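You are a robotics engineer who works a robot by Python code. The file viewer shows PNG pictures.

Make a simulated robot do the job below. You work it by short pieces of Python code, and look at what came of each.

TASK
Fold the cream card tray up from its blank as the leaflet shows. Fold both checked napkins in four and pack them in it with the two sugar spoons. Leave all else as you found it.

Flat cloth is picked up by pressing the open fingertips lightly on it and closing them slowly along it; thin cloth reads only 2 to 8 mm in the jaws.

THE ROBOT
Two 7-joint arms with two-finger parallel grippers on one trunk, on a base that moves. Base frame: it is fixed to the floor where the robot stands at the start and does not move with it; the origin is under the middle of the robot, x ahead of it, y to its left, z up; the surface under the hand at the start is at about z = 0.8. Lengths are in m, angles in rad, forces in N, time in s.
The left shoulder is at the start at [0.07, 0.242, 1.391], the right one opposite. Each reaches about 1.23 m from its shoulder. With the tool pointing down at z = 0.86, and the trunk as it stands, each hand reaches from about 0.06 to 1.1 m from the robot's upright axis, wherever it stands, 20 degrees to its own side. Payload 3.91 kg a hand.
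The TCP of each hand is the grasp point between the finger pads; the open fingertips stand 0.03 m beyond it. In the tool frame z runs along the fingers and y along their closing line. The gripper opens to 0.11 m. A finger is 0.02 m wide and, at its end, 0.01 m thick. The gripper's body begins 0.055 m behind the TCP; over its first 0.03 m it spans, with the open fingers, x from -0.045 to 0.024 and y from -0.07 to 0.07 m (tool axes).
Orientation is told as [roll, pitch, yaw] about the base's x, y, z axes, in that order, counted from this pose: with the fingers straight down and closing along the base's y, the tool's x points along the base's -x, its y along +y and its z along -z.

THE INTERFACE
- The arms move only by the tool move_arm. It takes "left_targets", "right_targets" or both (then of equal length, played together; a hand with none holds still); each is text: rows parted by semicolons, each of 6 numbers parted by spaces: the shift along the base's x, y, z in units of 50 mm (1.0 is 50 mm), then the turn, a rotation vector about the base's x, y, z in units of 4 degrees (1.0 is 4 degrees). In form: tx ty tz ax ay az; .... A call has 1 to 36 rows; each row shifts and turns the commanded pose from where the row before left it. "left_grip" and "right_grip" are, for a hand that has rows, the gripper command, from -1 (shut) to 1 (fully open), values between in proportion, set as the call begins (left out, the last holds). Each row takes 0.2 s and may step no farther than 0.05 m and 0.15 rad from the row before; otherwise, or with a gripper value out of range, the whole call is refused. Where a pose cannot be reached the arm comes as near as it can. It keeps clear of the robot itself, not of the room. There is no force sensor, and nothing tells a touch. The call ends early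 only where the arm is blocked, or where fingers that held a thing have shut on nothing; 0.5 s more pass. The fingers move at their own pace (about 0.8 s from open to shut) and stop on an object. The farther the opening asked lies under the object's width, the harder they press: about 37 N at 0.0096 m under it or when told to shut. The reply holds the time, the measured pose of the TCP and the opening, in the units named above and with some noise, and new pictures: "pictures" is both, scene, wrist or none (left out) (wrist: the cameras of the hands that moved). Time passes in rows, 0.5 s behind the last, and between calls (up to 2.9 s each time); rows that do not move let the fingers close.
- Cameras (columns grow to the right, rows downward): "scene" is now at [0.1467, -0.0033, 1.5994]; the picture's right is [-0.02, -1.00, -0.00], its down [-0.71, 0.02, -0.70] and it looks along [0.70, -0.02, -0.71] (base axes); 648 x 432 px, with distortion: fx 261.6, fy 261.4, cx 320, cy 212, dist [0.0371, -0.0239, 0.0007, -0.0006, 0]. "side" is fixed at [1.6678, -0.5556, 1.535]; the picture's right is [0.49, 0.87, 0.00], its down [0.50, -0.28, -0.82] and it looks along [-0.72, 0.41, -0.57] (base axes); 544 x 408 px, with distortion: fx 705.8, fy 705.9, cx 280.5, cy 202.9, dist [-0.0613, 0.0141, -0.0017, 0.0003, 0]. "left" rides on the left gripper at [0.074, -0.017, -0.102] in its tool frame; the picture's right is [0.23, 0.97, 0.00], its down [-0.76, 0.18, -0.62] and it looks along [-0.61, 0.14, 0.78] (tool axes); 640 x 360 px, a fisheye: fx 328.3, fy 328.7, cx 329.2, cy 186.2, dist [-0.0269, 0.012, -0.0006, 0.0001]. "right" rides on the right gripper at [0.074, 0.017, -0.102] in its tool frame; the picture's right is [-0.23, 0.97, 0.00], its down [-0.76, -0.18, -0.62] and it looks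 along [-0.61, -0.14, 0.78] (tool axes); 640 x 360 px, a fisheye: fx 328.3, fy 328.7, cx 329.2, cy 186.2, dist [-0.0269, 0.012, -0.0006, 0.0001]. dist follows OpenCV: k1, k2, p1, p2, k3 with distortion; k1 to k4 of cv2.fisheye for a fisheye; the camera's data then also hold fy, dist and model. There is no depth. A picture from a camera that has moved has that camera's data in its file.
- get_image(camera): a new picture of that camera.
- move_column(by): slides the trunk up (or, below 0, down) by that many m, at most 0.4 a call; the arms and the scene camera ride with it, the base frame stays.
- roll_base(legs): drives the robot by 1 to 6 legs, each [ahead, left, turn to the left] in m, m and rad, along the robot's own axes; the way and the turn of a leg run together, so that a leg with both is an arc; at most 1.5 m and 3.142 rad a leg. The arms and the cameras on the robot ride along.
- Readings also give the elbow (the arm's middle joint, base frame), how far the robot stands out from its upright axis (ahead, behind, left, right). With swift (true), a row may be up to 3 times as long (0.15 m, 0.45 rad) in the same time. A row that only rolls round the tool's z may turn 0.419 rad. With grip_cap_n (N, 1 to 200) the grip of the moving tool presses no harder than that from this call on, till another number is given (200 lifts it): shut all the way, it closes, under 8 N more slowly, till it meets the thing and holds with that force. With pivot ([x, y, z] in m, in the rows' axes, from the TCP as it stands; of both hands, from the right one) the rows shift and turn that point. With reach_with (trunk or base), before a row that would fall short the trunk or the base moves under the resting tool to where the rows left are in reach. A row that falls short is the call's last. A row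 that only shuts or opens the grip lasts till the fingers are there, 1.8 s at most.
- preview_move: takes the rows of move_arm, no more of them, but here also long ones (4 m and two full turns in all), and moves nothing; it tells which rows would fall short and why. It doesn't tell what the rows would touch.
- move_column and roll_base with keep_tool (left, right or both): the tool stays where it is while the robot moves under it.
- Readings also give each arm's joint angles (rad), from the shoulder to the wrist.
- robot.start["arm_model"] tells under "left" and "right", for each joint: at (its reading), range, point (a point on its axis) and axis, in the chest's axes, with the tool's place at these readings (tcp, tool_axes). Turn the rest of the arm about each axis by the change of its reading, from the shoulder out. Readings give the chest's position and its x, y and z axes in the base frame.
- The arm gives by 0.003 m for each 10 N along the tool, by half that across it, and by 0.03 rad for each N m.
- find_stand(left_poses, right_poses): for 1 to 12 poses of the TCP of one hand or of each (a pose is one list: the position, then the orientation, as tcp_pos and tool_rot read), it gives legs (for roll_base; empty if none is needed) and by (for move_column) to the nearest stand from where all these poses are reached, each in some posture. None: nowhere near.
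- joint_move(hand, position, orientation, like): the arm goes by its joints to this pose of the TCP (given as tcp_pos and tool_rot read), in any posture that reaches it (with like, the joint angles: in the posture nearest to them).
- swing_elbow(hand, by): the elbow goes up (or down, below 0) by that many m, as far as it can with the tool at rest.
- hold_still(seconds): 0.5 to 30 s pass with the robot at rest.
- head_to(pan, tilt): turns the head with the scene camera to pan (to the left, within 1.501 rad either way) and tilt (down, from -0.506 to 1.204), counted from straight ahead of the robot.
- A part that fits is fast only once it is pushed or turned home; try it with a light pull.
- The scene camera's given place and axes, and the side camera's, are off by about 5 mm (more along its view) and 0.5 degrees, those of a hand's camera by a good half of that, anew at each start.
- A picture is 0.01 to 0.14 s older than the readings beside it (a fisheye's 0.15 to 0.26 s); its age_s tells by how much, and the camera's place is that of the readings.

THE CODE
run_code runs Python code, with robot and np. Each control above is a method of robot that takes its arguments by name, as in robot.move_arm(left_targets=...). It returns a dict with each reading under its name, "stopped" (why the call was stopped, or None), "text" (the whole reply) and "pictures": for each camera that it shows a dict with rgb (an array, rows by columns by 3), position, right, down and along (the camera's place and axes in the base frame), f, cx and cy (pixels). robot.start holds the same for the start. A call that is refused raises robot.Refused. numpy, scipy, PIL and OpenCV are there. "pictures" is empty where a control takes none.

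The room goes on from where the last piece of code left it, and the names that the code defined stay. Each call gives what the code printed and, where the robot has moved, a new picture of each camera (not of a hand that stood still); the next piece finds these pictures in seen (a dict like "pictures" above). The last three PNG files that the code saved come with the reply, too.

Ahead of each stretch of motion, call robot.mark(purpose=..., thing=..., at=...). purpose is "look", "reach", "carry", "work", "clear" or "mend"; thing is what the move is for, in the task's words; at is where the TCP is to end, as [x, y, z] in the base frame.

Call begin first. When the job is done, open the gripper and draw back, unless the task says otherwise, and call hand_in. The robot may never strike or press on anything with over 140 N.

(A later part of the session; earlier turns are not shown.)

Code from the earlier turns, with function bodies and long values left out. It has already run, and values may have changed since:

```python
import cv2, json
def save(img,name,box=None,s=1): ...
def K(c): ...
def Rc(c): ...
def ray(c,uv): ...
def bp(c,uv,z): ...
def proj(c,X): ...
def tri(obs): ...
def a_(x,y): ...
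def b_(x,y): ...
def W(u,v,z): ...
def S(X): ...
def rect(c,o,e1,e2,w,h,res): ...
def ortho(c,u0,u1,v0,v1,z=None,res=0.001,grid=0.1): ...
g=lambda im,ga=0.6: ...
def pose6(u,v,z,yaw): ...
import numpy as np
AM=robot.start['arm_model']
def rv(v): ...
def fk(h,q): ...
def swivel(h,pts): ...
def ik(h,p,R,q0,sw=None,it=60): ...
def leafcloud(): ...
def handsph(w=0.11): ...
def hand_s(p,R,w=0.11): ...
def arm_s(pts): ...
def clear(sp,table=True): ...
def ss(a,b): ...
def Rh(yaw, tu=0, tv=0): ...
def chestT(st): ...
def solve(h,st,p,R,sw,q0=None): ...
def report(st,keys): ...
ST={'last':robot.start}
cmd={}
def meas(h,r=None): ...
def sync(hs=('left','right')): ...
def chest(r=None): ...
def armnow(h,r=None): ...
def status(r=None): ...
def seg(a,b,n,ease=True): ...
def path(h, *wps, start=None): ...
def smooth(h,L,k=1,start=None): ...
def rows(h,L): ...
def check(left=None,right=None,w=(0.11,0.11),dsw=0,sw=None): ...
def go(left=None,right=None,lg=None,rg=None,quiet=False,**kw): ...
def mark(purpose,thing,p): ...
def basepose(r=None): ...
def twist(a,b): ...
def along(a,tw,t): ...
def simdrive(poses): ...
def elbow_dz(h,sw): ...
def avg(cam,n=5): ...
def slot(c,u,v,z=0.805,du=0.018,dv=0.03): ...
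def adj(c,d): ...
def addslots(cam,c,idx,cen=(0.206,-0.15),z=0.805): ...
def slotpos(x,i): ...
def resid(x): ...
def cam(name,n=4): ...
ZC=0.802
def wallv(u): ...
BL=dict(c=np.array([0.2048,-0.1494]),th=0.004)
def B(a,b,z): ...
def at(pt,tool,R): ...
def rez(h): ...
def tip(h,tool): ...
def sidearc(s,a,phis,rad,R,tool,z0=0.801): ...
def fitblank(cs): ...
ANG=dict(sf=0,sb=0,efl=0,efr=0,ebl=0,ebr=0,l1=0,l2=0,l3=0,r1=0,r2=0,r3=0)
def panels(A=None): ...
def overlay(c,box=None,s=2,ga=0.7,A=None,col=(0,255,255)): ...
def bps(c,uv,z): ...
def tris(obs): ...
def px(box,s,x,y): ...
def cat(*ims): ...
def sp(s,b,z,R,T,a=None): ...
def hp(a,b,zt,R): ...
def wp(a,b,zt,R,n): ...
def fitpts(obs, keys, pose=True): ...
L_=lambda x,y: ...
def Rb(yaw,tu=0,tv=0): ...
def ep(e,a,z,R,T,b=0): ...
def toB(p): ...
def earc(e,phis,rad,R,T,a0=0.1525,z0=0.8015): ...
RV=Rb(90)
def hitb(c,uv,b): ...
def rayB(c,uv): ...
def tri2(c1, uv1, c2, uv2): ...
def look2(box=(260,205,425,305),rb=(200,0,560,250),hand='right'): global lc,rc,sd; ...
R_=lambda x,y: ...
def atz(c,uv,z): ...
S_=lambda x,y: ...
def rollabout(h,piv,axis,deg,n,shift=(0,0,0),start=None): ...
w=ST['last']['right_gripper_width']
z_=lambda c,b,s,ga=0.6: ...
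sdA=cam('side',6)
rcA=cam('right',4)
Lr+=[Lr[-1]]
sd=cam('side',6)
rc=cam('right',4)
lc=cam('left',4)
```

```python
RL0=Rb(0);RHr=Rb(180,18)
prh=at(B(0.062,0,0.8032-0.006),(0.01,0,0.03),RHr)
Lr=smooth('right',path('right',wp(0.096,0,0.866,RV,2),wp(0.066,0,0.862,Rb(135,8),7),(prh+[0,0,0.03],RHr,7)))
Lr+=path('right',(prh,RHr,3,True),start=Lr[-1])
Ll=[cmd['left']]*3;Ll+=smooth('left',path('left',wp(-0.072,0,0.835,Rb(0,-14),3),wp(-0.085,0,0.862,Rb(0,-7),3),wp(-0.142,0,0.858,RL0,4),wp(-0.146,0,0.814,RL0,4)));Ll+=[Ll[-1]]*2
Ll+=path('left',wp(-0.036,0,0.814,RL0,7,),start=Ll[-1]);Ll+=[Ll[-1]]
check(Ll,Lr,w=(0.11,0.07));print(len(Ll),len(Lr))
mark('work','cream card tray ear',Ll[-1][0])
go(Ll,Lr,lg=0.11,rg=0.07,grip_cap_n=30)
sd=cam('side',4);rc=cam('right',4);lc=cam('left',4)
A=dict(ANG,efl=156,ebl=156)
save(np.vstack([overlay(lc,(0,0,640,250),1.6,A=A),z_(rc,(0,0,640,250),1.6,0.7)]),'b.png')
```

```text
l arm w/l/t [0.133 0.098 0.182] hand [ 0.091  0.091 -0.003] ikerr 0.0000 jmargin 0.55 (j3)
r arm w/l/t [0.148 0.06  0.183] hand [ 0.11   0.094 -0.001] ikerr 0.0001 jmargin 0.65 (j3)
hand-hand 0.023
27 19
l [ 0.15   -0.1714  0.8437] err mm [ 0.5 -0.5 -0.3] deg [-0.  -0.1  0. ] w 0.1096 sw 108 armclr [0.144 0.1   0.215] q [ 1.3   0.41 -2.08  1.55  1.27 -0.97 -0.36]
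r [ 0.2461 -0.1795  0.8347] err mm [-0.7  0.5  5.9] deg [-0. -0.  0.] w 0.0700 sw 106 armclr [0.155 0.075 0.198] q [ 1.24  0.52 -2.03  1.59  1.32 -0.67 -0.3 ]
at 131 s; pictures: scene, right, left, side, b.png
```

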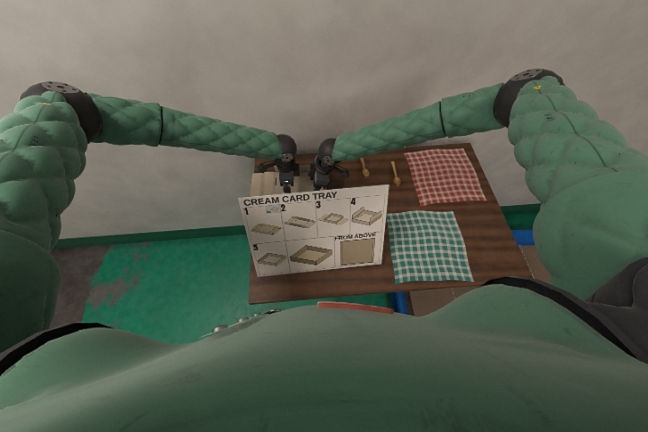

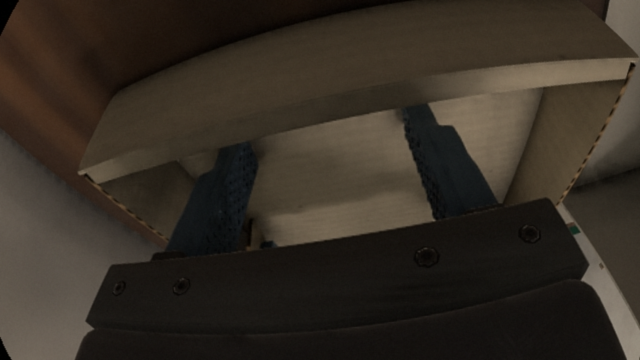

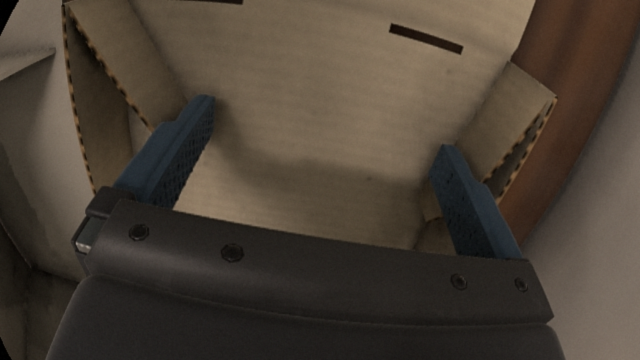

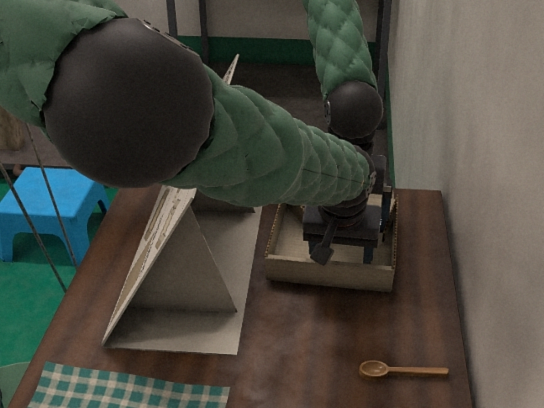

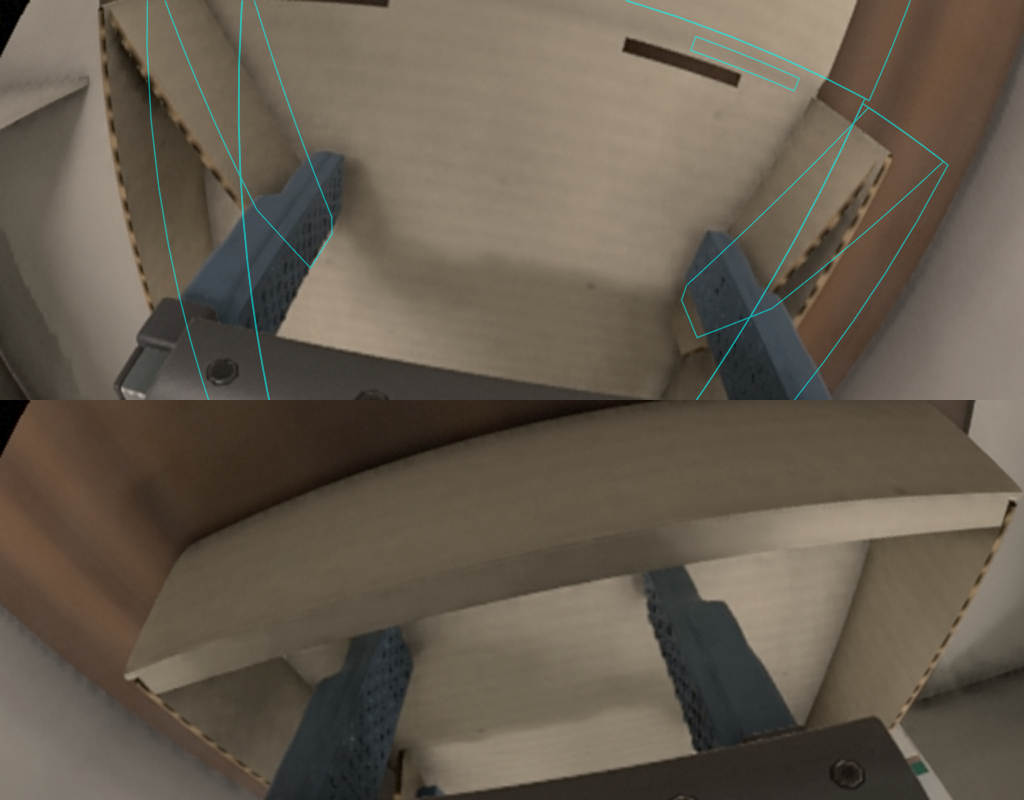

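```python
L_=lambda x,y:px((0,0),1.6,x,y);R_=lambda x,y:px((0,0),1.6,x,y-400)
print([bps(lc,L_(*p),ZC) for p in [(626,44),(739,80),(388,2)]])
BL['c']=np.array([0.184,-0.191])
ANG.update(r1=88,r2=92,r3=88)
fitpts([(lc,'slot-11',0,L_(628,37)),(lc,'slot-11',1,L_(623,50)),(lc,'slot-11',2,L_(737,86)),(lc,'slot-11',3,L_(741,74)),(lc,'slot-1-1',2,L_(388,7)),(rc,'r1',2,R_(126,676)),(rc,'r1',3,R_(1020,492))],[])
A=dict(ANG,efl=146,ebl=167)
save(np.vstack([overlay(lc,(0,0,640,250),1.6,A=A),overlay(rc,(0,0,640,250),1.6,A=A)]),'b.png')
print(toB(tip('left',(0,0,0.03))),toB(tip('right',(0,0,0.03))))
```

```text
[array([ 0.0972, -0.151 ,  0.802 ]), array([ 0.0999, -0.1157,  0.802 ]), array([ 0.0932, -0.2164,  0.802 ])]
{'c': array([ 0.1886, -0.1914]), 'th': np.float64(-0.08095684618295695)} {} [ 1.5 -3.7  1.9 -2.8  2.  -2.2  2.6 -3.  -0.5 -4.9 -9.8 -0.4 11.9 -3.2]
[-0.0401  0.0168  0.8137] [0.047  0.0166 0.8062]
at 131 s; pictures: b.png
```

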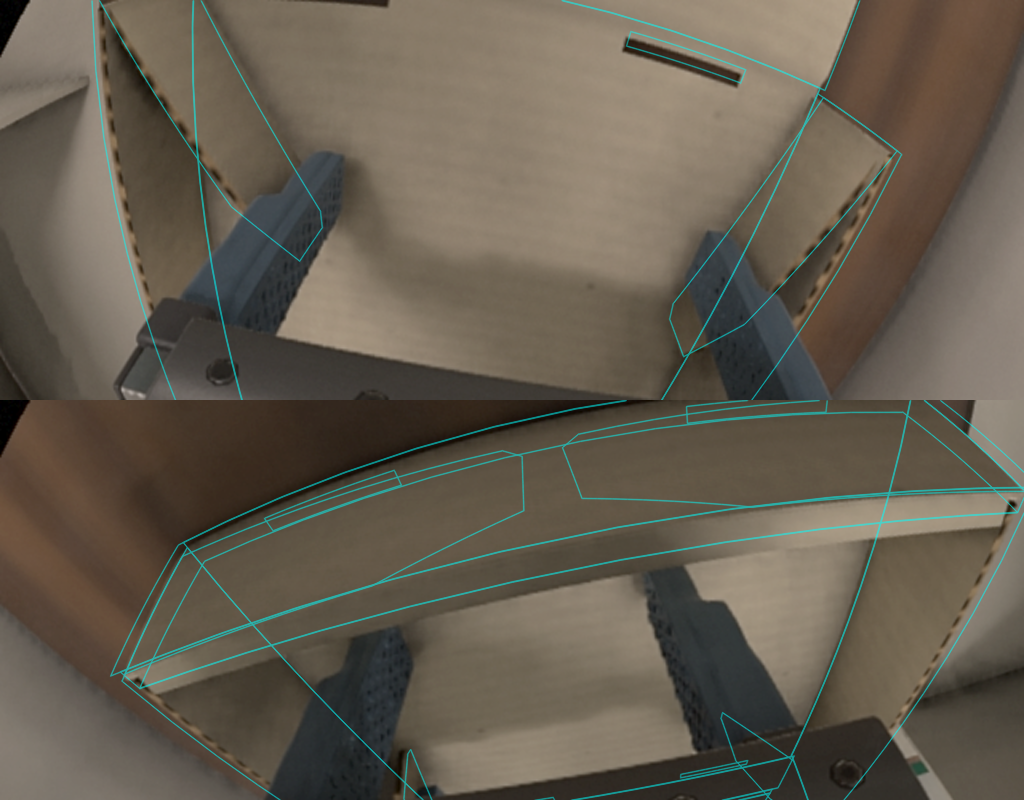

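```python
BL['c']=np.array([0.1885,-0.1914]);RL0=Rb(0);RA=Rb(90,-25);TIl=(0,-0.0325,0.03)
Ll=path('left',wp(-0.040,-0.011,0.814,RL0,4))
Ll+=smooth('left',path('left',wp(-0.075,-0.002,0.815,RL0,2),wp(-0.13,0,0.818,RL0,3),wp(-0.15,0,0.85,RL0,2),start=Ll[-1]),start=Ll[-1])
mark('work','cream card tray ear',Ll[-1][0])
go(Ll,None,quiet=True)
Ll=path('left',(ep(-1,0.203,0.83,RA,TIl)[0],RA,14,True))
check(Ll,None,w=(0.045,0.07))
mark('reach','cream card tray end wall',Ll[-1][0])
go(Ll,None,lg=0.045)
lc=cam('left',4);sd=cam('side',3);ANG.update(efl=86,ebl=88)
save(overlay(lc,(0,0,640,250),1.8),'b.png')
save(g(ortho(lc,-0.04,0.12,-0.26,-0.1,z=0.801,res=0.0003,grid=0.01),0.7),'a.png');print(B(-0.1926,0,0))
```

```text
l arm w/l/t [0.131 0.121 0.228] hand [0.104 0.136 0.026] ikerr 0.0000 jmargin 0.46 (j3)
r arm w/l/t [0.149 0.072 0.185] hand [ 0.11   0.133 -0.001] ikerr 0.0000 jmargin 0.54 (j3)
hand-hand 0.143
l [-0.0562 -0.1717  0.843 ] err mm [-0.4 -0.2 -0.5] deg [-0.  -0.3  0. ] w 0.0456 sw 107 armclr [0.152 0.198 0.238] q [ 1.17  0.83 -1.9   1.56  1.73 -0.68  0.46]
r [ 0.2459 -0.1794  0.8348] err mm [-0.9  0.6  6. ] deg [-0.  -0.2  0. ] w 0.0700 sw 106 armclr [0.156 0.074 0.197] q [ 1.24  0.52 -2.03  1.59  1.32 -0.67 -0.3 ]
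[-0.0035 -0.1758  0.    ]
at 138 s; pictures: scene, left, side, b.png, a.png
```

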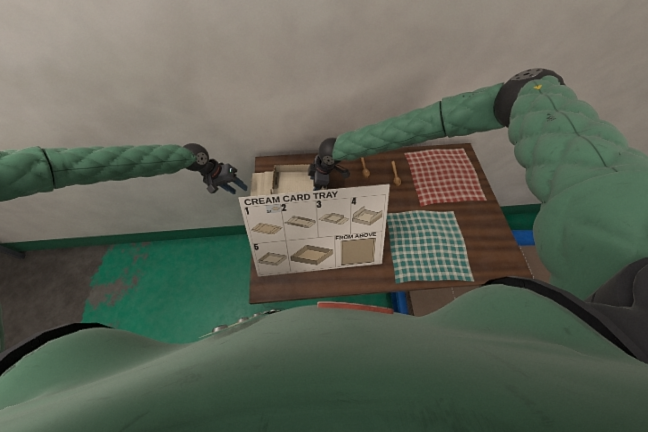

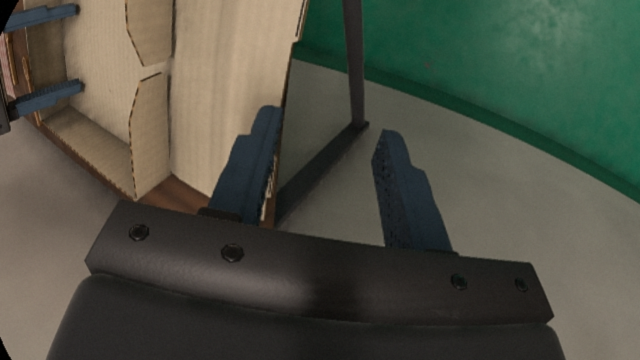

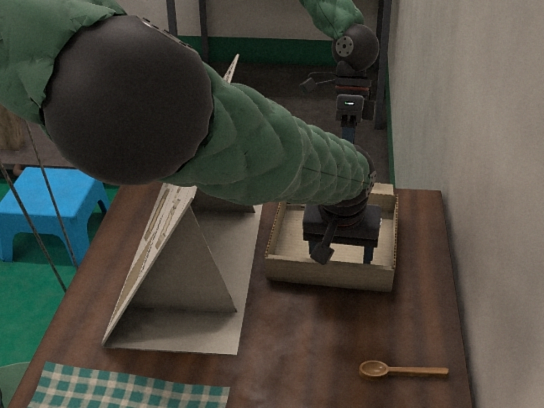

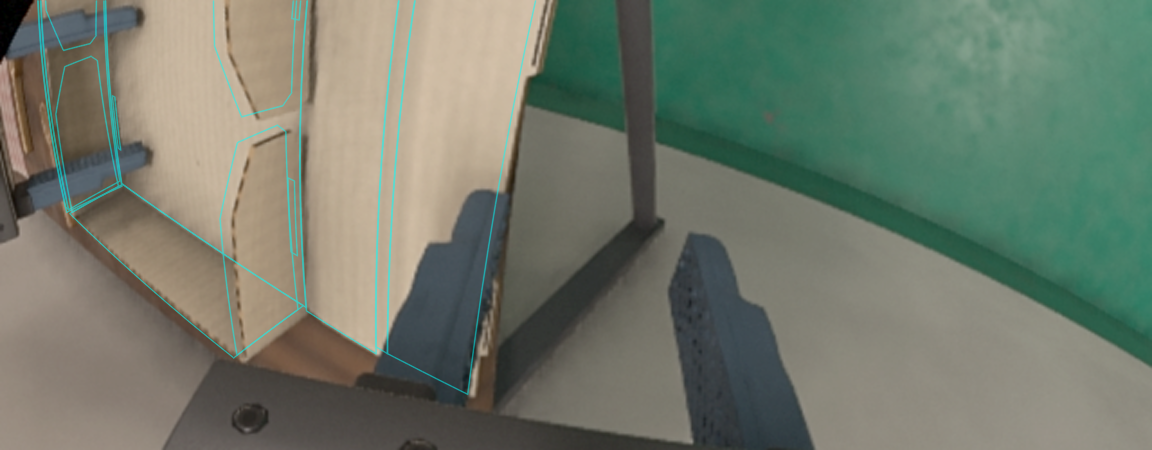

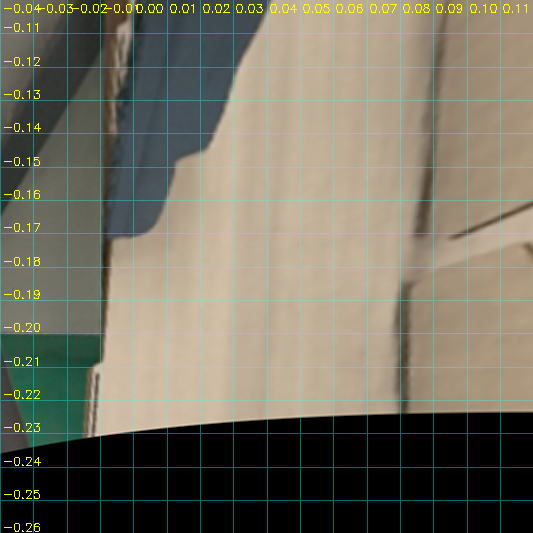

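```python
BL['c']=np.array([0.1862,-0.1914])
def el(a,z,t,T=None): R=Rb(90,-t);return ep(-1,a,z,R,T or TIl)
Ll=path('left',(el(0.1975,0.788,25)[0],RA,4,True))
Ll+=[el(*x) for x in[(0.192,0.7875,25),(0.188,0.789,25),(0.1856,0.7977,25),(0.183,0.8096,23),(0.1773,0.8227,20),(0.1689,0.8355,16),(0.1573,0.8467,12),(0.1435,0.856,8),(0.1275,0.8635,4),(0.1123,0.8665,1),(0.0986,0.8665,0),(0.0875,0.8645,0)]]
check(Ll,None,w=(0.045,0.07))
mark('work','cream card tray end wall',Ll[-1][0])
go(Ll,None)
print(toB(tip('left',TIl)))
lc=cam('left',3);sd=cam('side',3);rc=cam('right',2);A=dict(ANG,l1=80,l2=35,l3=28)
save(cat(overlay(lc,(60,0,460,250),2,A=A),overlay(sd,(255,160,415,300),3.5,A=A)),'b.png')
```

```text
l arm w/l/t [0.146 0.115 0.191] hand [ 0.123  0.095 -0.009] ikerr 0.0001 jmargin 0.52 (j3)
r arm w/l/t [0.149 0.071 0.185] hand [ 0.11   0.133 -0.001] ikerr 0.0000 jmargin 0.54 (j3)
hand-hand 0.101
l [ 0.0679 -0.1812  0.8956] err mm [1.4 0.5 1.1] deg [-0.1 -0.1  0. ] w 0.0454 sw 109 armclr [0.157 0.114 0.266] q [ 1.36  0.58 -2.07  1.7   1.27 -1.    1.17]
r [ 0.246  -0.1794  0.8348] err mm [-0.8  0.6  6. ] deg [-0.  -0.1  0.2] w 0.0700 sw 106 armclr [0.155 0.075 0.197] q [ 1.24  0.52 -2.03  1.58  1.32 -0.67 -0.3 ]
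[-0.0861  0.0006  0.8657]
at 141 s; pictures: scene, left, side, b.png
```

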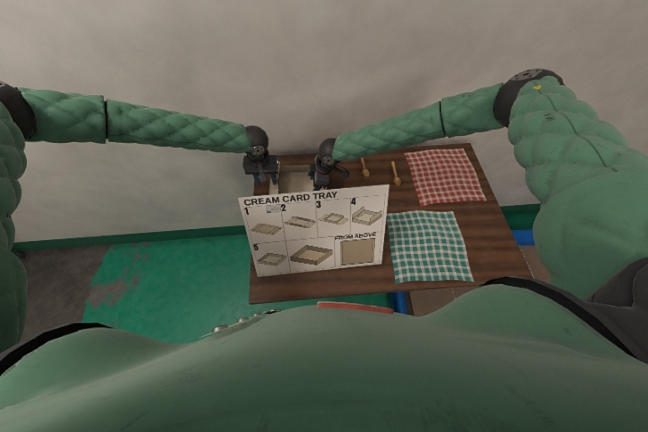

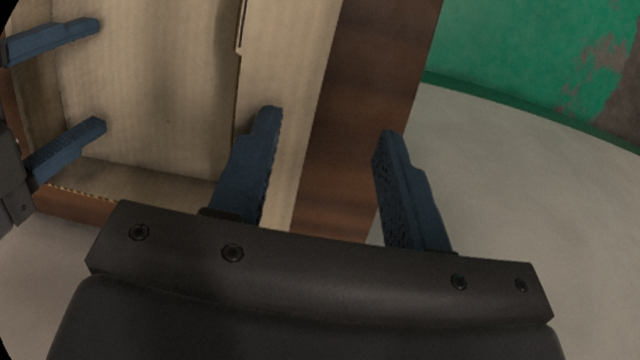

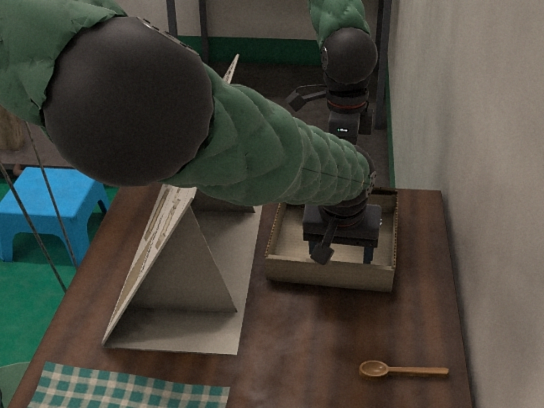

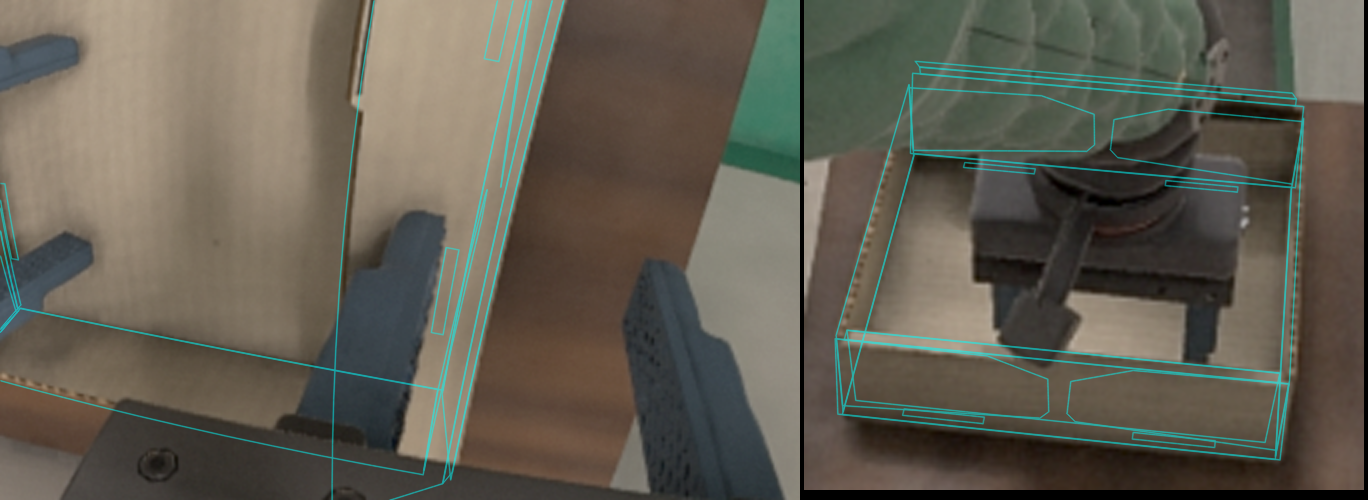

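```python
T1=(0,-0.029,0.03)
Ll=[el(a,z,0,T1) for a,z in[(0.083,0.863),(0.077,0.861),(0.0735,0.856),(0.0725,0.849),(0.073,0.841),(0.0735,0.833),(0.074,0.826),(0.074,0.820)]]
mark('work','cream card tray inner wall',Ll[-1][0])
go(Ll,None,lg=0.038)
print(toB(tip('left',T1)))
lc=cam('left',2);i1=z_(lc,(150,0,450,250),2,0.7)
e=(meas('left')[0]-cmd['left'][0])[2]
if e<0.0055:
    TPl=(0,-0.015,0.03)
    Ll=path('left',(el(0.0825,0.814,-3,TPl)[0],Rb(90,3),2),(el(0.0805,0.8053,-8,TPl)[0],Rb(90,8),4))
    check(Ll,None,w=(0.03,0.07))
    go(Ll,None,lg=0.030)
    w=ST['last']['left_gripper_width'];print(toB(tip('left',(0,-w/2,0.03))),toB(tip('left',(0,w/2,0.03))))
lc=cam('left',3);save(cat(i1,z_(lc,(150,0,450,250),2,0.7)),'a.png')
```

```text
l [ 0.0866 -0.1827  0.8525] err mm [3.1 0.4 2.5] deg [-0.3 -0.6 -0.1] w 0.0376 sw 108 armclr [0.157 0.096 0.224] q [ 1.31  0.53 -2.08  1.62  1.25 -0.96  1.18]
r [ 0.2461 -0.1794  0.8347] err mm [-0.7  0.6  5.9] deg [-0.  -0.   0.2] w 0.0700 sw 106 armclr [0.155 0.074 0.196] q [ 1.24  0.52 -2.03  1.58  1.32 -0.67 -0.31]
[-0.0707  0.0005  0.8228]
l arm w/l/t [0.152 0.09  0.201] hand [0.135 0.081 0.003] ikerr 0.0001 jmargin 0.48 (j3)
r arm w/l/t [0.149 0.072 0.185] hand [ 0.11   0.133 -0.001] ikerr 0.0000 jmargin 0.54 (j3)
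hand-hand 0.045
l [ 0.0952 -0.1835  0.84  ] err mm [-0.1  0.6  2.9] deg [-0.1 -0.2  0. ] w 0.0308 sw 110 armclr [0.159 0.09  0.21 ] q [ 1.32  0.45 -2.13  1.59  1.21 -1.06  1.26]
r [ 0.2459 -0.1794  0.8348] err mm [-0.8  0.6  6. ] deg [-0.  -0.   0.2] w 0.0700 sw 106 armclr [0.155 0.074 0.197] q [ 1.24  0.52 -2.03  1.58  1.32 -0.67 -0.3 ]
[-0.0801  0.0005  0.8082] [-0.1106  0.0005  0.8124]
at 145 s; pictures: scene, left, side, a.png
```

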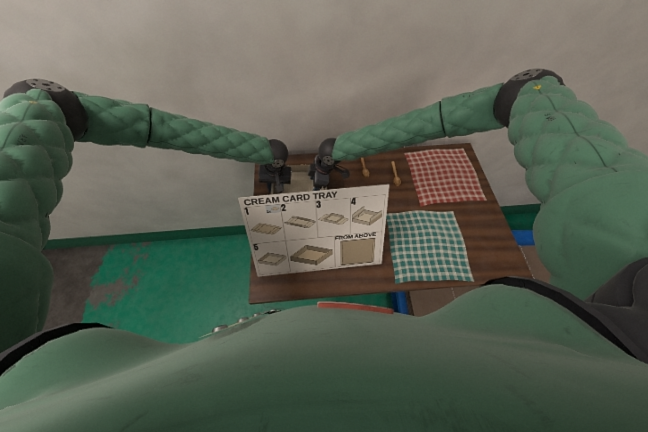

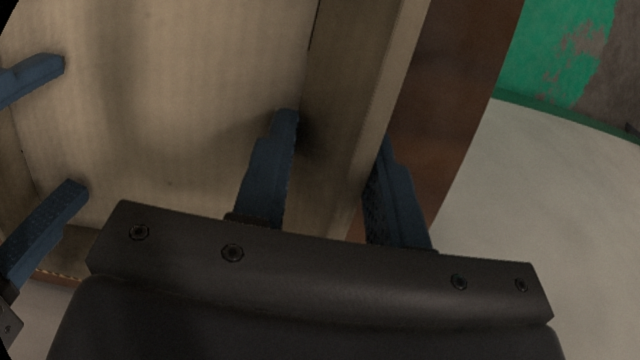

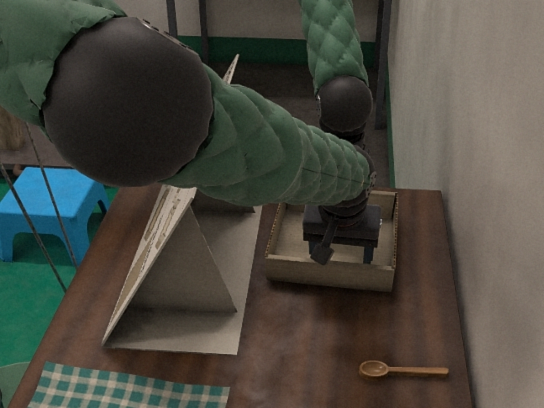

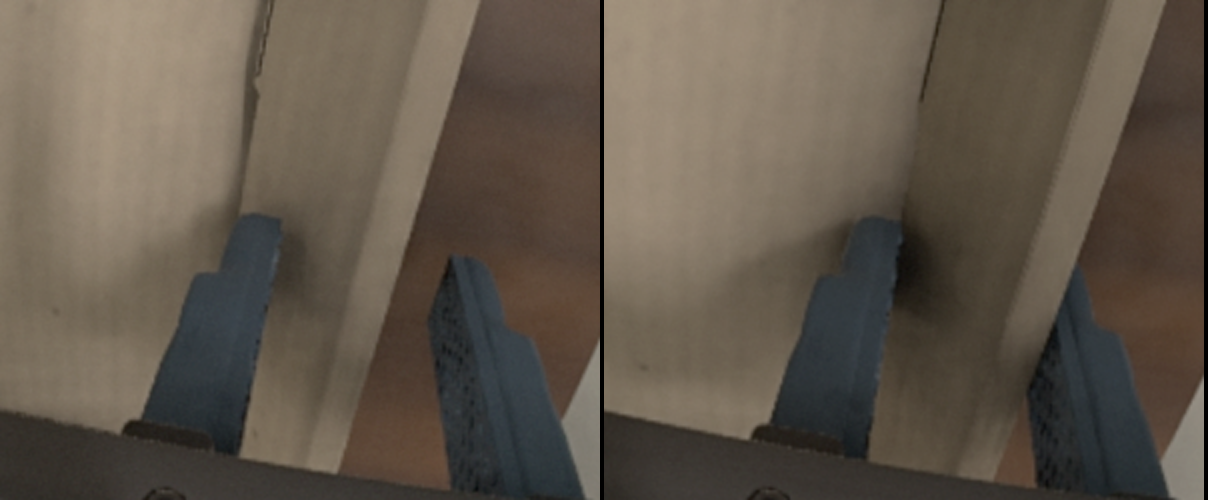

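```python
RV=Rb(90)
Ll=path('left',(hp(-0.0975,0,0.8098,Rb(90,4))[0],Rb(90,4),3),wp(-0.1005,0,0.811,RV,4));Ll+=[Ll[-1]]*3
mark('work','cream card tray inner wall',Ll[-1][0])
go(Ll,None,lg=0.0,grip_cap_n=36)
w=ST['last']['left_gripper_width'];print(toB(tip('left',(0,-w/2,0.03))),toB(tip('left',(0,w/2,0.03))))
lc=cam('left',3);save(z_(lc,(220,0,450,250),2.5,0.6),'a.png')
```

```text
l [ 0.0872 -0.1826  0.8416] err mm [1.2 0.6 0.6] deg [-0.1  0.   0.1] w 0.0084 sw 109 armclr [0.158 0.093 0.214] q [ 1.3   0.52 -2.08  1.61  1.24 -0.96  1.18]
r [ 0.2469 -0.1795  0.8348] err mm [0.1 0.5 6. ] deg [-0.  -0.1  0.2] w 0.0700 sw 106 armclr [0.155 0.074 0.197] q [ 1.24  0.52 -2.03  1.58  1.32 -0.67 -0.3 ]
[-0.0952  0.0007  0.8116] [-0.1036  0.0007  0.8116]
at 147 s; pictures: scene, left, side, a.png
```

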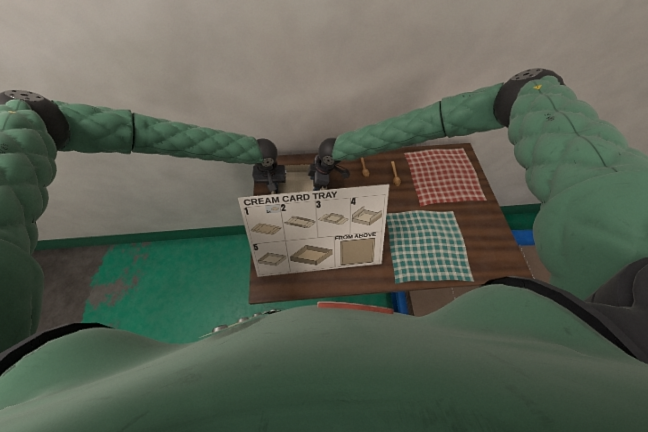

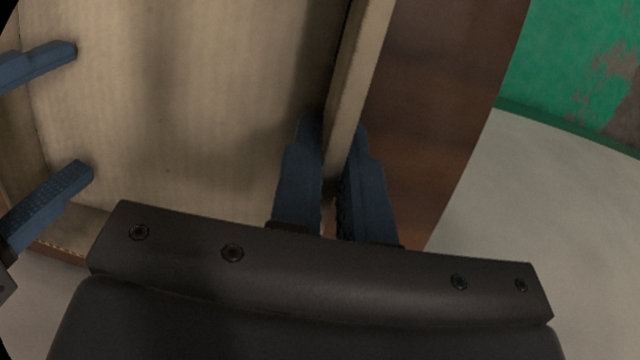

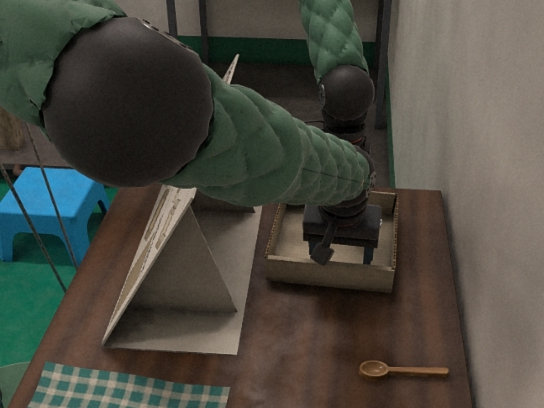

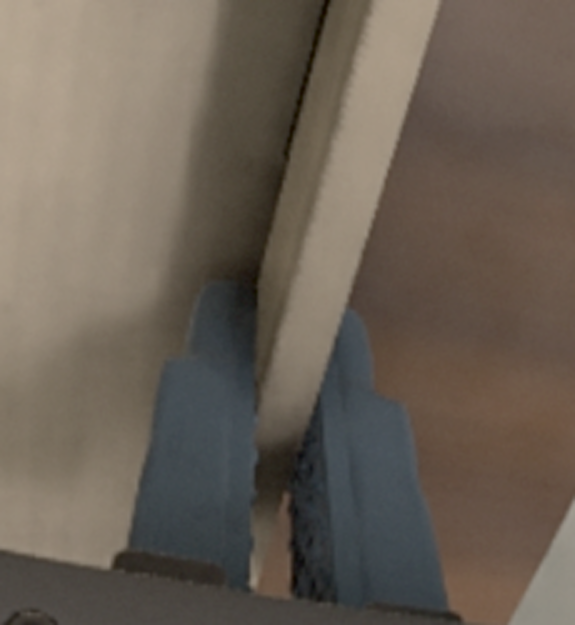

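```python
Ll=path('left',wp(-0.1,0,0.8105,RV,2),wp(-0.1,0,0.8035,RV,4));Ll+=[Ll[-1]]*2
mark('work','cream card tray inner wall',Ll[-1][0])
go(Ll,None,lg=0.0,grip_cap_n=4)
Ll=[cmd['left']]+path('left',wp(-0.0995,0,0.856,RV,4))
go(Ll,None,lg=0.024,grip_cap_n=30,quiet=True)
lcA=cam('left',3)
Ll=path('left',wp(-0.098,0,0.854,RV,2),wp(-0.098,0,0.841,RV,4));Ll+=[Ll[-1]]
go(Ll,None,lg=0.0,grip_cap_n=10)
print(toB(tip('left',(0,0,0.03))))
lc=cam('left',3);save(cat(z_(lcA,(220,0,450,250),2.4,0.6),z_(lc,(220,0,450,250),2.4,0.6)),'a.png')
```

```text
l [ 0.0871 -0.1825  0.8357] err mm [0.5 0.9 2.2] deg [-0.2 -0.1 -0.2] w 0.0096 sw 109 armclr [0.157 0.091 0.208] q [ 1.3   0.51 -2.09  1.6   1.25 -0.94  1.18]
r [ 0.2468 -0.1794  0.8348] err mm [0.  0.6 6. ] deg [-0.  -0.2  0.2] w 0.0700 sw 106 armclr [0.155 0.074 0.198] q [ 1.24  0.52 -2.03  1.58  1.32 -0.67 -0.31]
l [ 0.0902 -0.183   0.8762] err mm [1.7 0.5 5.2] deg [-0.  -0.1 -0.2] w 0.0000 sw 108 armclr [0.158 0.104 0.247] q [ 1.34  0.53 -2.08  1.66  1.26 -0.98  1.19]
r [ 0.2468 -0.1794  0.8348] err mm [0.  0.6 6. ] deg [-0.  -0.2  0.2] w 0.0700 sw 106 armclr [0.155 0.074 0.197] q [ 1.24  0.52 -2.03  1.58  1.32 -0.67 -0.31]
[-0.0963  0.0006  0.8462]
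at 152 s; pictures: scene, left, side, a.png
```

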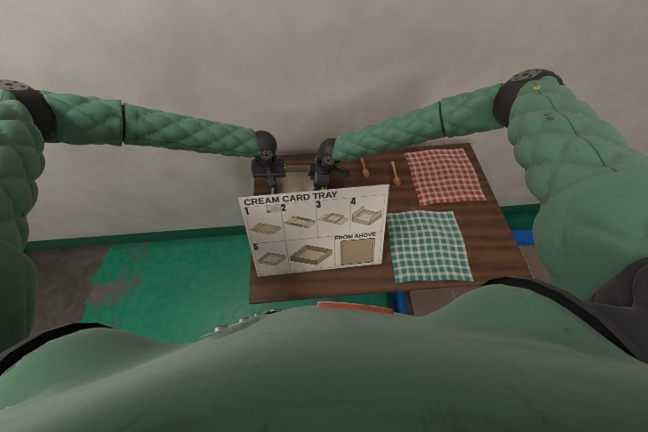

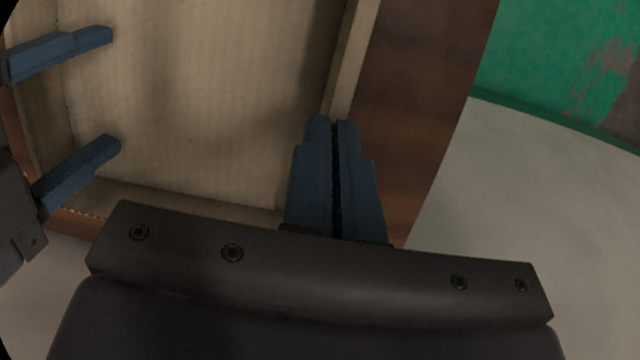

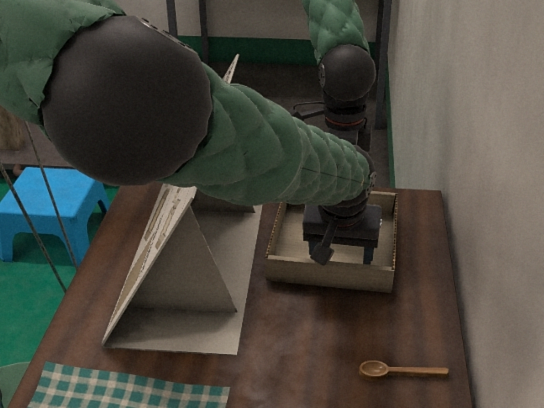

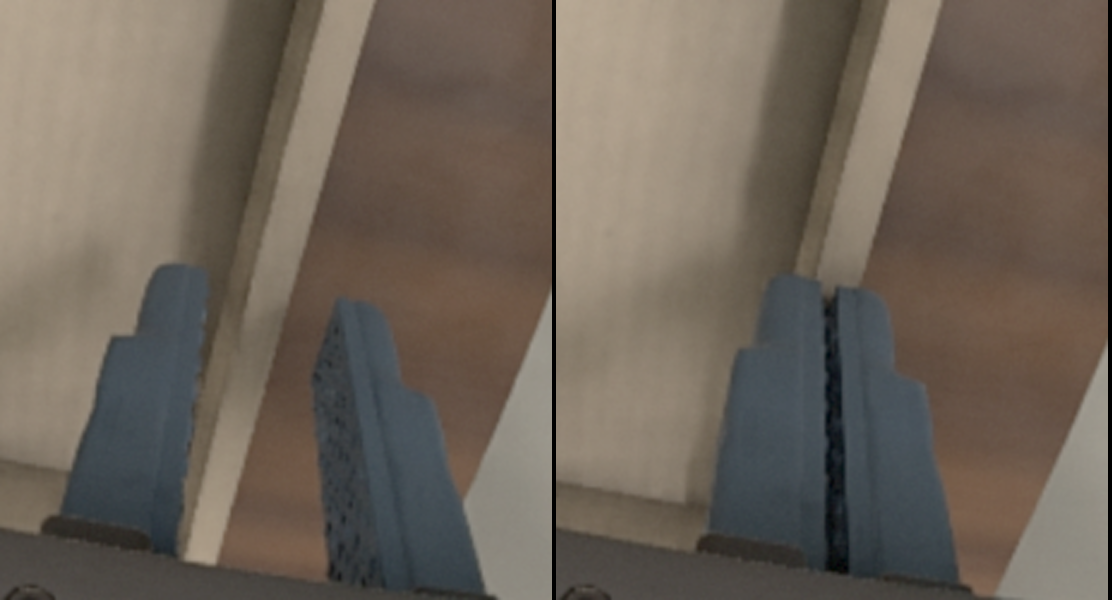

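```python
sc=avg('scene',6)
save(ortho(sc,0.4,1.0,-0.66,0.02,z=0.801,res=0.0008,grid=0.05),'a.png')
KP={'green1':[((0.63,-0.57,0.832),Rh(90,0,0)),((0.63,-0.35,0.832),Rh(90,0,0))],
'green1up':[((0.63,-0.57,0.98),Rh(90,0,0)),((0.63,-0.35,0.98),Rh(90,0,0))],
'green1end':[((0.75,-0.57,0.835),Rh(90,0,0)),((0.75,-0.35,0.835),Rh(90,0,0))],
'green2':[((0.635,-0.46,0.832),Rh(0,-10)),((0.735,-0.46,0.832),Rh(180,10))],
'red1':[((0.775,-0.29,0.832),Rh(90,0,-10)),((0.775,-0.07,0.832),Rh(90,0,-10))],
'red1end':[((0.66,-0.29,0.835),Rh(90,0,-10)),((0.66,-0.07,0.835),Rh(90,0,-10))],
'red2':[((0.67,-0.175,0.832),Rh(0,-10)),((0.77,-0.175,0.832),Rh(180,10))],
'trayA':[((0.137,-0.25,0.84),Rh(0,-10)),((0.237,-0.25,0.84),Rh(180,10))],
'trayB':[((0.137,-0.125,0.84),Rh(0,-10)),((0.237,-0.125,0.84),Rh(180,10))]}
def rep(st,sws=(105,105)):
    print('stand',st,sws)
    for k,pr_ in KP.items():
        o='';SPH=[]
        for h,(p,R),sw in zip(('left','right'),pr_,sws):
            q0=np.array([1.3,0.5,-2.05,1.6,1.3,-0.95,0.0]);q,e,pts=solve(h,st,np.array(p),R,sw,q0)
            a=arm_s(pts);hs=hand_s(np.array(p),R,0.05);SPH.append(np.vstack([a,hs]));rg=np.array(AM[h]['range']);mg=np.minimum(q-rg[:,0],rg[:,1]-q)
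            o+=' | %s e%.3f w%.3f l%.3f j4 %.2f j7 %.1f mg%.2f'%(h[0],e,*clear(SPH[-1])[:2],q[3],q[6],mg.min())
        print('%-9s'%k,o,'hh %.3f'%ss(*SPH))
rep((0.27,-0.87,68,1.484));rep((0.2,-0.885,65,1.484))
```

```text
stand (0.27, -0.87, 68, 1.484) (105, 105)
green1     | l e0.000 w0.205 l0.070 j4 1.70 j7 2.4 mg0.30 | r e0.000 w0.292 l0.132 j4 1.75 j7 1.0 mg0.53 hh 0.068
green1up   | l e0.000 w0.171 l0.169 j4 1.92 j7 2.5 mg0.35 | r e0.000 w0.292 l0.114 j4 1.96 j7 1.0 mg0.53 hh 0.067
green1end  | l e0.000 w0.257 l0.117 j4 1.43 j7 2.3 mg0.13 | r e0.000 w0.289 l0.243 j4 1.68 j7 0.7 mg0.64 hh 0.058
green2     | l e0.000 w0.166 l0.017 j4 1.67 j7 0.7 mg0.36 | r e0.000 w0.378 l0.253 j4 1.85 j7 -0.9 mg0.66 hh 0.027
red1       | l e0.000 w0.222 l0.094 j4 1.07 j7 1.8 mg0.26 | r e0.000 w0.022 l0.326 j4 0.97 j7 0.3 mg0.68 hh 0.024
red1end    | l e0.000 w0.166 l0.060 j4 1.39 j7 2.0 mg0.46 | r e0.000 w0.025 l0.251 j4 1.08 j7 0.6 mg0.62 hh 0.042
red2       | l e0.000 w0.095 l0.125 j4 1.16 j7 -0.1 mg0.54 | r e0.000 w0.093 l0.346 j4 1.18 j7 -1.3 mg0.68 hh 0.027
trayA      | l e0.000 w0.180 l0.041 j4 1.93 j7 -0.2 mg0.58 | r e0.000 w0.177 l0.029 j4 1.44 j7 -0.3 mg0.35 hh 0.027
trayB      | l e0.000 w0.055 l0.132 j4 1.69 j7 -0.5 mg0.83 | r e0.000 w0.052 l0.085 j4 1.07 j7 -0.7 mg0.24 hh 0.027
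stand (0.2, -0.885, 65, 1.484) (105, 105)
green1     | l e0.000 w0.234 l0.075 j4 1.57 j7 2.3 mg0.27 | r e0.000 w0.292 l0.132 j4 1.65 j7 0.8 mg0.57 hh 0.060
green1up   | l e0.000 w0.197 l0.170 j4 1.78 j7 2.4 mg0.32 | r e0.000 w0.292 l0.114 j4 1.86 j7 0.8 mg0.57 hh 0.061
green1end  | l e0.000 w0.297 l0.117 j4 1.26 j7 2.1 mg0.10 | r e0.000 w0.289 l0.243 j4 1.55 j7 0.5 mg0.67 hh 0.043
green2     | l e0.000 w0.192 l0.018 j4 1.54 j7 0.7 mg0.40 | r e0.000 w0.378 l0.253 j4 1.73 j7 -1.1 mg0.73 hh 0.027
red1       | l e0.000 w0.242 l0.078 j4 0.83 j7 1.7 mg0.17 | r e0.000 w0.022 l0.280 j4 0.72 j7 0.0 mg0.68 hh 0.002
red1end    | l e0.000 w0.197 l0.049 j4 1.23 j7 1.9 mg0.41 | r e0.000 w0.025 l0.221 j4 0.91 j7 0.3 mg0.64 hh 0.023
red2       | l e0.000 w0.095 l0.111 j4 0.98 j7 -0.1 mg0.46 | r e0.000 w0.093 l0.322 j4 0.98 j7 -1.5 mg0.71 hh 0.027
trayA      | l e0.000 w0.180 l0.048 j4 1.91 j7 -0.1 mg0.61 | r e0.000 w0.177 l0.018 j4 1.43 j7 -0.5 mg0.40 hh 0.027
trayB      | l e0.000 w0.055 l0.143 j4 1.66 j7 -0.4 mg0.82 | r e0.000 w0.052 l0.072 j4 1.04 j7 -0.8 mg0.27 hh 0.027
at 152 s; pictures: a.png
```

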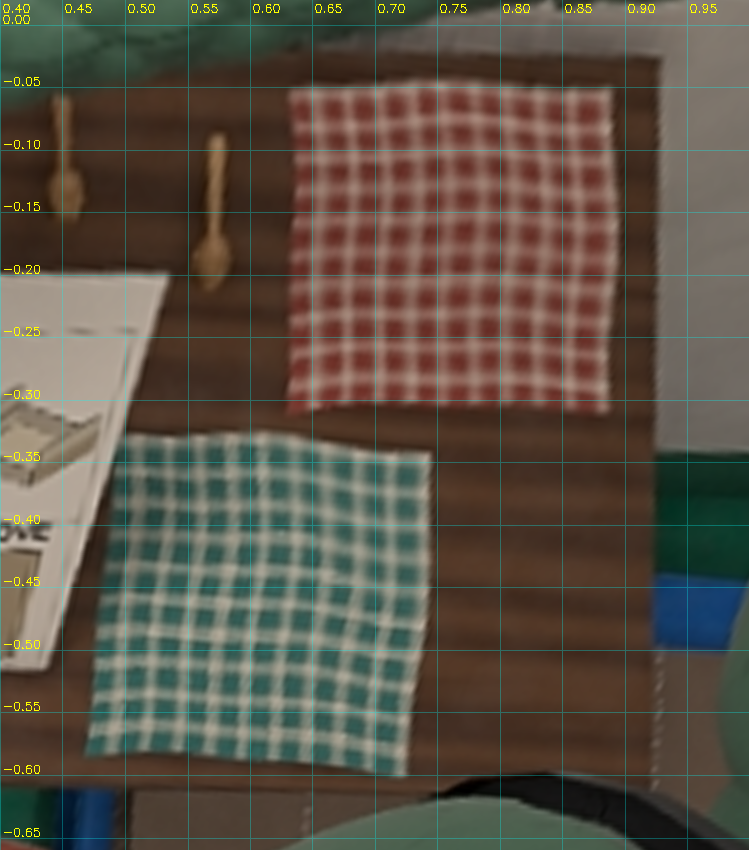

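```python
Ll=smooth('left',path('left',(cmd['left'][0]+[0,0,0.03],None,2),((0.10,-0.2,0.98),Rh(92),5),((0.15,-0.27,1.15),Rh(108),8)))
Lr=smooth('right',path('right',(cmd['right'][0]+[0.003,0,0.03],None,2),((0.28,-0.18,0.95),Rh(160,12),4),((0.40,-0.24,1.15),Rh(108),9)))
check(Ll,Lr,w=(0.02,0.07))
mark('clear','cream card tray',Ll[-1][0])
go(Ll,Lr,grip_cap_n=30)
lc=cam('left',5);rc=cam('right',5);sd=cam('side',8)
save(cat(z_(sd,(255,170,415,300),5),z_(rc,(320,40,620,240),2.4,0.7)),'a.png')
```

```text
l arm w/l/t [0.151 0.111 0.251] hand [0.135 0.059 0.055] ikerr 0.0000 jmargin 0.44 (j4)
r arm w/l/t [0.146 0.079 0.2  ] hand [0.109 0.095 0.014] ikerr 0.0000 jmargin 0.43 (j4)
hand-hand 0.075
l [ 0.1509 -0.2704  1.15  ] err mm [ 0.9 -0.4  0. ] deg [ 0.1  0.2 -0.2] w 0.0000 sw 102 armclr [0.241 0.252 0.51 ] q [ 1.62  0.6  -1.92  2.11  1.43 -1.28  1.83]
r [ 0.4005 -0.2404  1.1492] err mm [ 0.5 -0.4 -0.8] deg [ 0.1 -0.3  0. ] w 0.0700 sw 103 armclr [0.214 0.259 0.511] q [ 1.65  0.88 -1.96  2.12  1.43 -1.27  0.93]
at 156 s; pictures: scene, right, left, side, a.png
```

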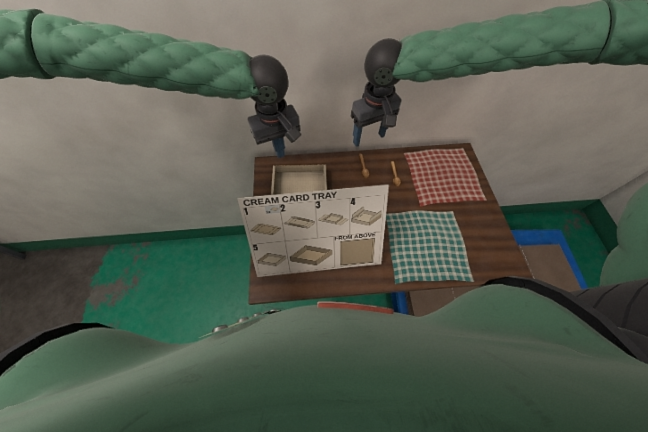

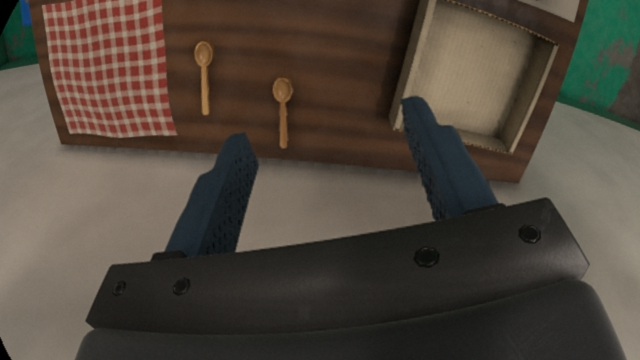

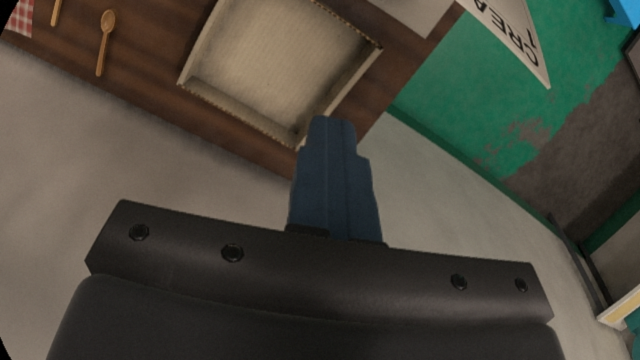

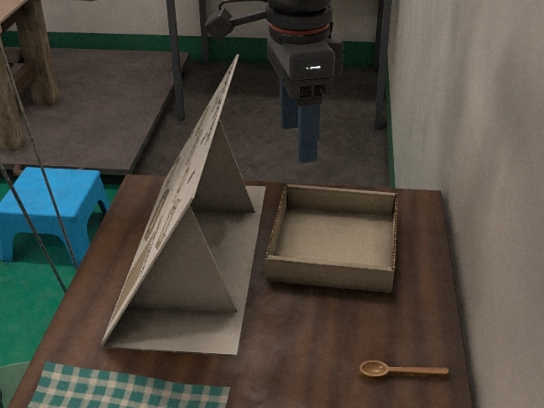

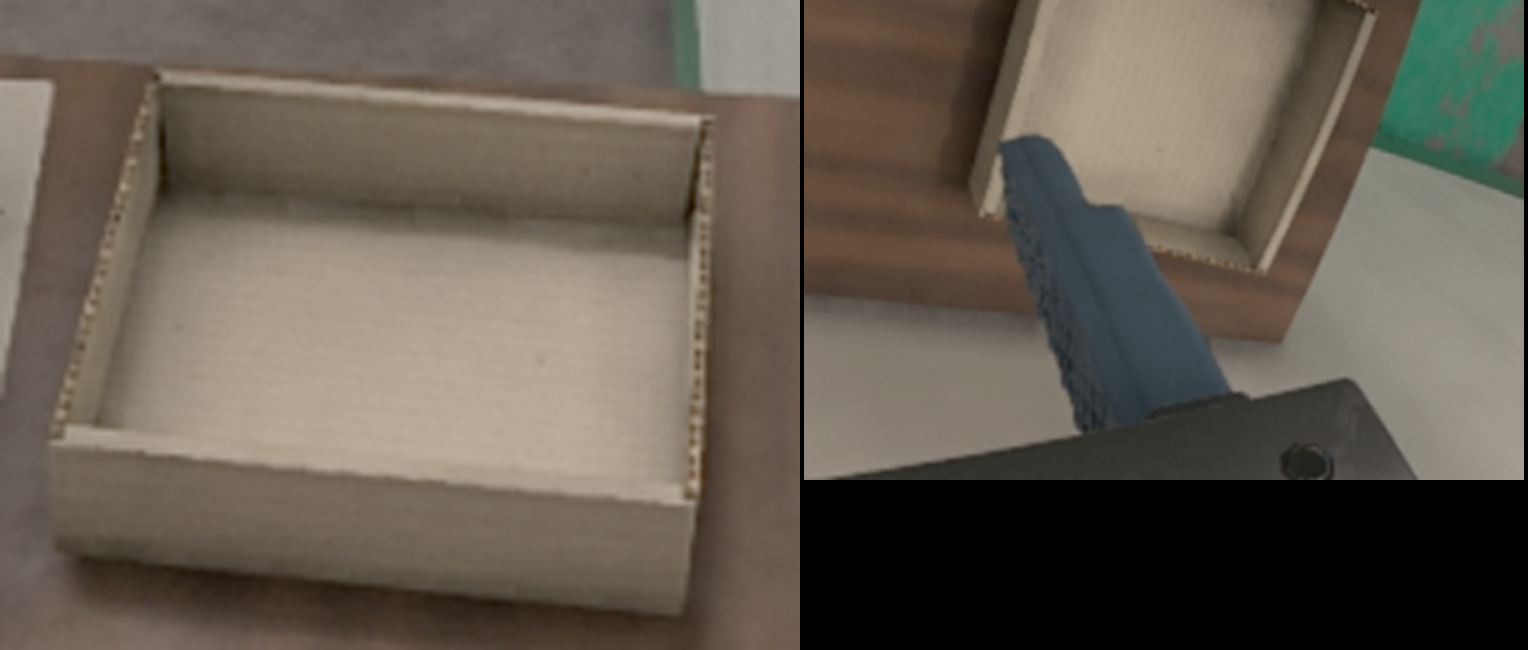

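```python
REF=dict(sp1=bps(rc,(283,90),0.806),sp2=bps(rc,(204,52),0.806),sp1e=bps(rc,(283,147),0.804),sp2e=bps(rc,(206,113),0.804),corner=bps(rc,(519,182),0.8))
print(REF,bps(lc,(107,20),0.806),bps(sd,(374,369),0.806))
legs=simdrive([(0.262,-0.872,71)])
mark('reach','green checked napkin',(0.66,-0.32,1.15))
r=robot.roll_base(legs=legs);ST['last']=r;sync();status(r);print(basepose())
```

```text
{'sp1': array([ 0.4558, -0.1303,  0.806 ]), 'sp2': array([ 0.5723, -0.1869,  0.806 ]), 'sp1e': array([ 0.4545, -0.0313,  0.804 ]), 'sp2e': array([ 0.578 , -0.0868,  0.804 ]), 'corner': array([0.0036, 0.0021, 0.8   ])} [ 0.4614 -0.1333  0.806 ] [ 0.4574 -0.1315  0.806 ]
[ 0.21 -0.88  1.53]  l [0.217 0.089 0.319] r [0.193 0.104 0.318] shelf 0.28 stool 0.89
[ 0.21 -0.88  1.49]  l [0.214 0.093 0.319] r [0.2   0.1   0.318] shelf 0.27 stool 0.90
[ 0.22 -0.88  1.45]  l [0.21  0.096 0.319] r [0.209 0.094 0.318] shelf 0.27 stool 0.90
[ 0.23 -0.87  1.41]  l [0.19  0.098 0.319] r [0.219 0.092 0.318] shelf 0.27 stool 0.91
[ 0.24 -0.87  1.36]  l [0.171 0.099 0.319] r [0.23  0.1   0.318] shelf 0.27 stool 0.92
[ 0.25 -0.87  1.32]  l [0.154 0.098 0.319] r [0.243 0.116 0.318] shelf 0.27 stool 0.93
[ 0.25 -0.87  1.28]  l [0.138 0.096 0.319] r [0.257 0.137 0.318] shelf 0.27 stool 0.94
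[ 0.26 -0.87  1.24]  l [0.123 0.094 0.319] r [0.273 0.162 0.318] shelf 0.27 stool 0.95
l [ 0.4233 -0.28    1.1495] err mm [0. 0. 0.] deg [0. 0. 0.] w 0.0000 sw 102 armclr [0.122 0.253 0.511] q [ 1.62  0.61 -1.92  2.11  1.43 -1.27  1.83]
r [ 0.6697 -0.3356  1.1487] err mm [0. 0. 0.] deg [0. 0. 0.] w 0.0700 sw 103 armclr [0.313 0.331 0.509] q [ 1.65  0.88 -1.96  2.12  1.43 -1.26  0.93]
[ 0.2603 -0.8717  1.2312]
at 158 s; pictures: scene, right, left, side
```

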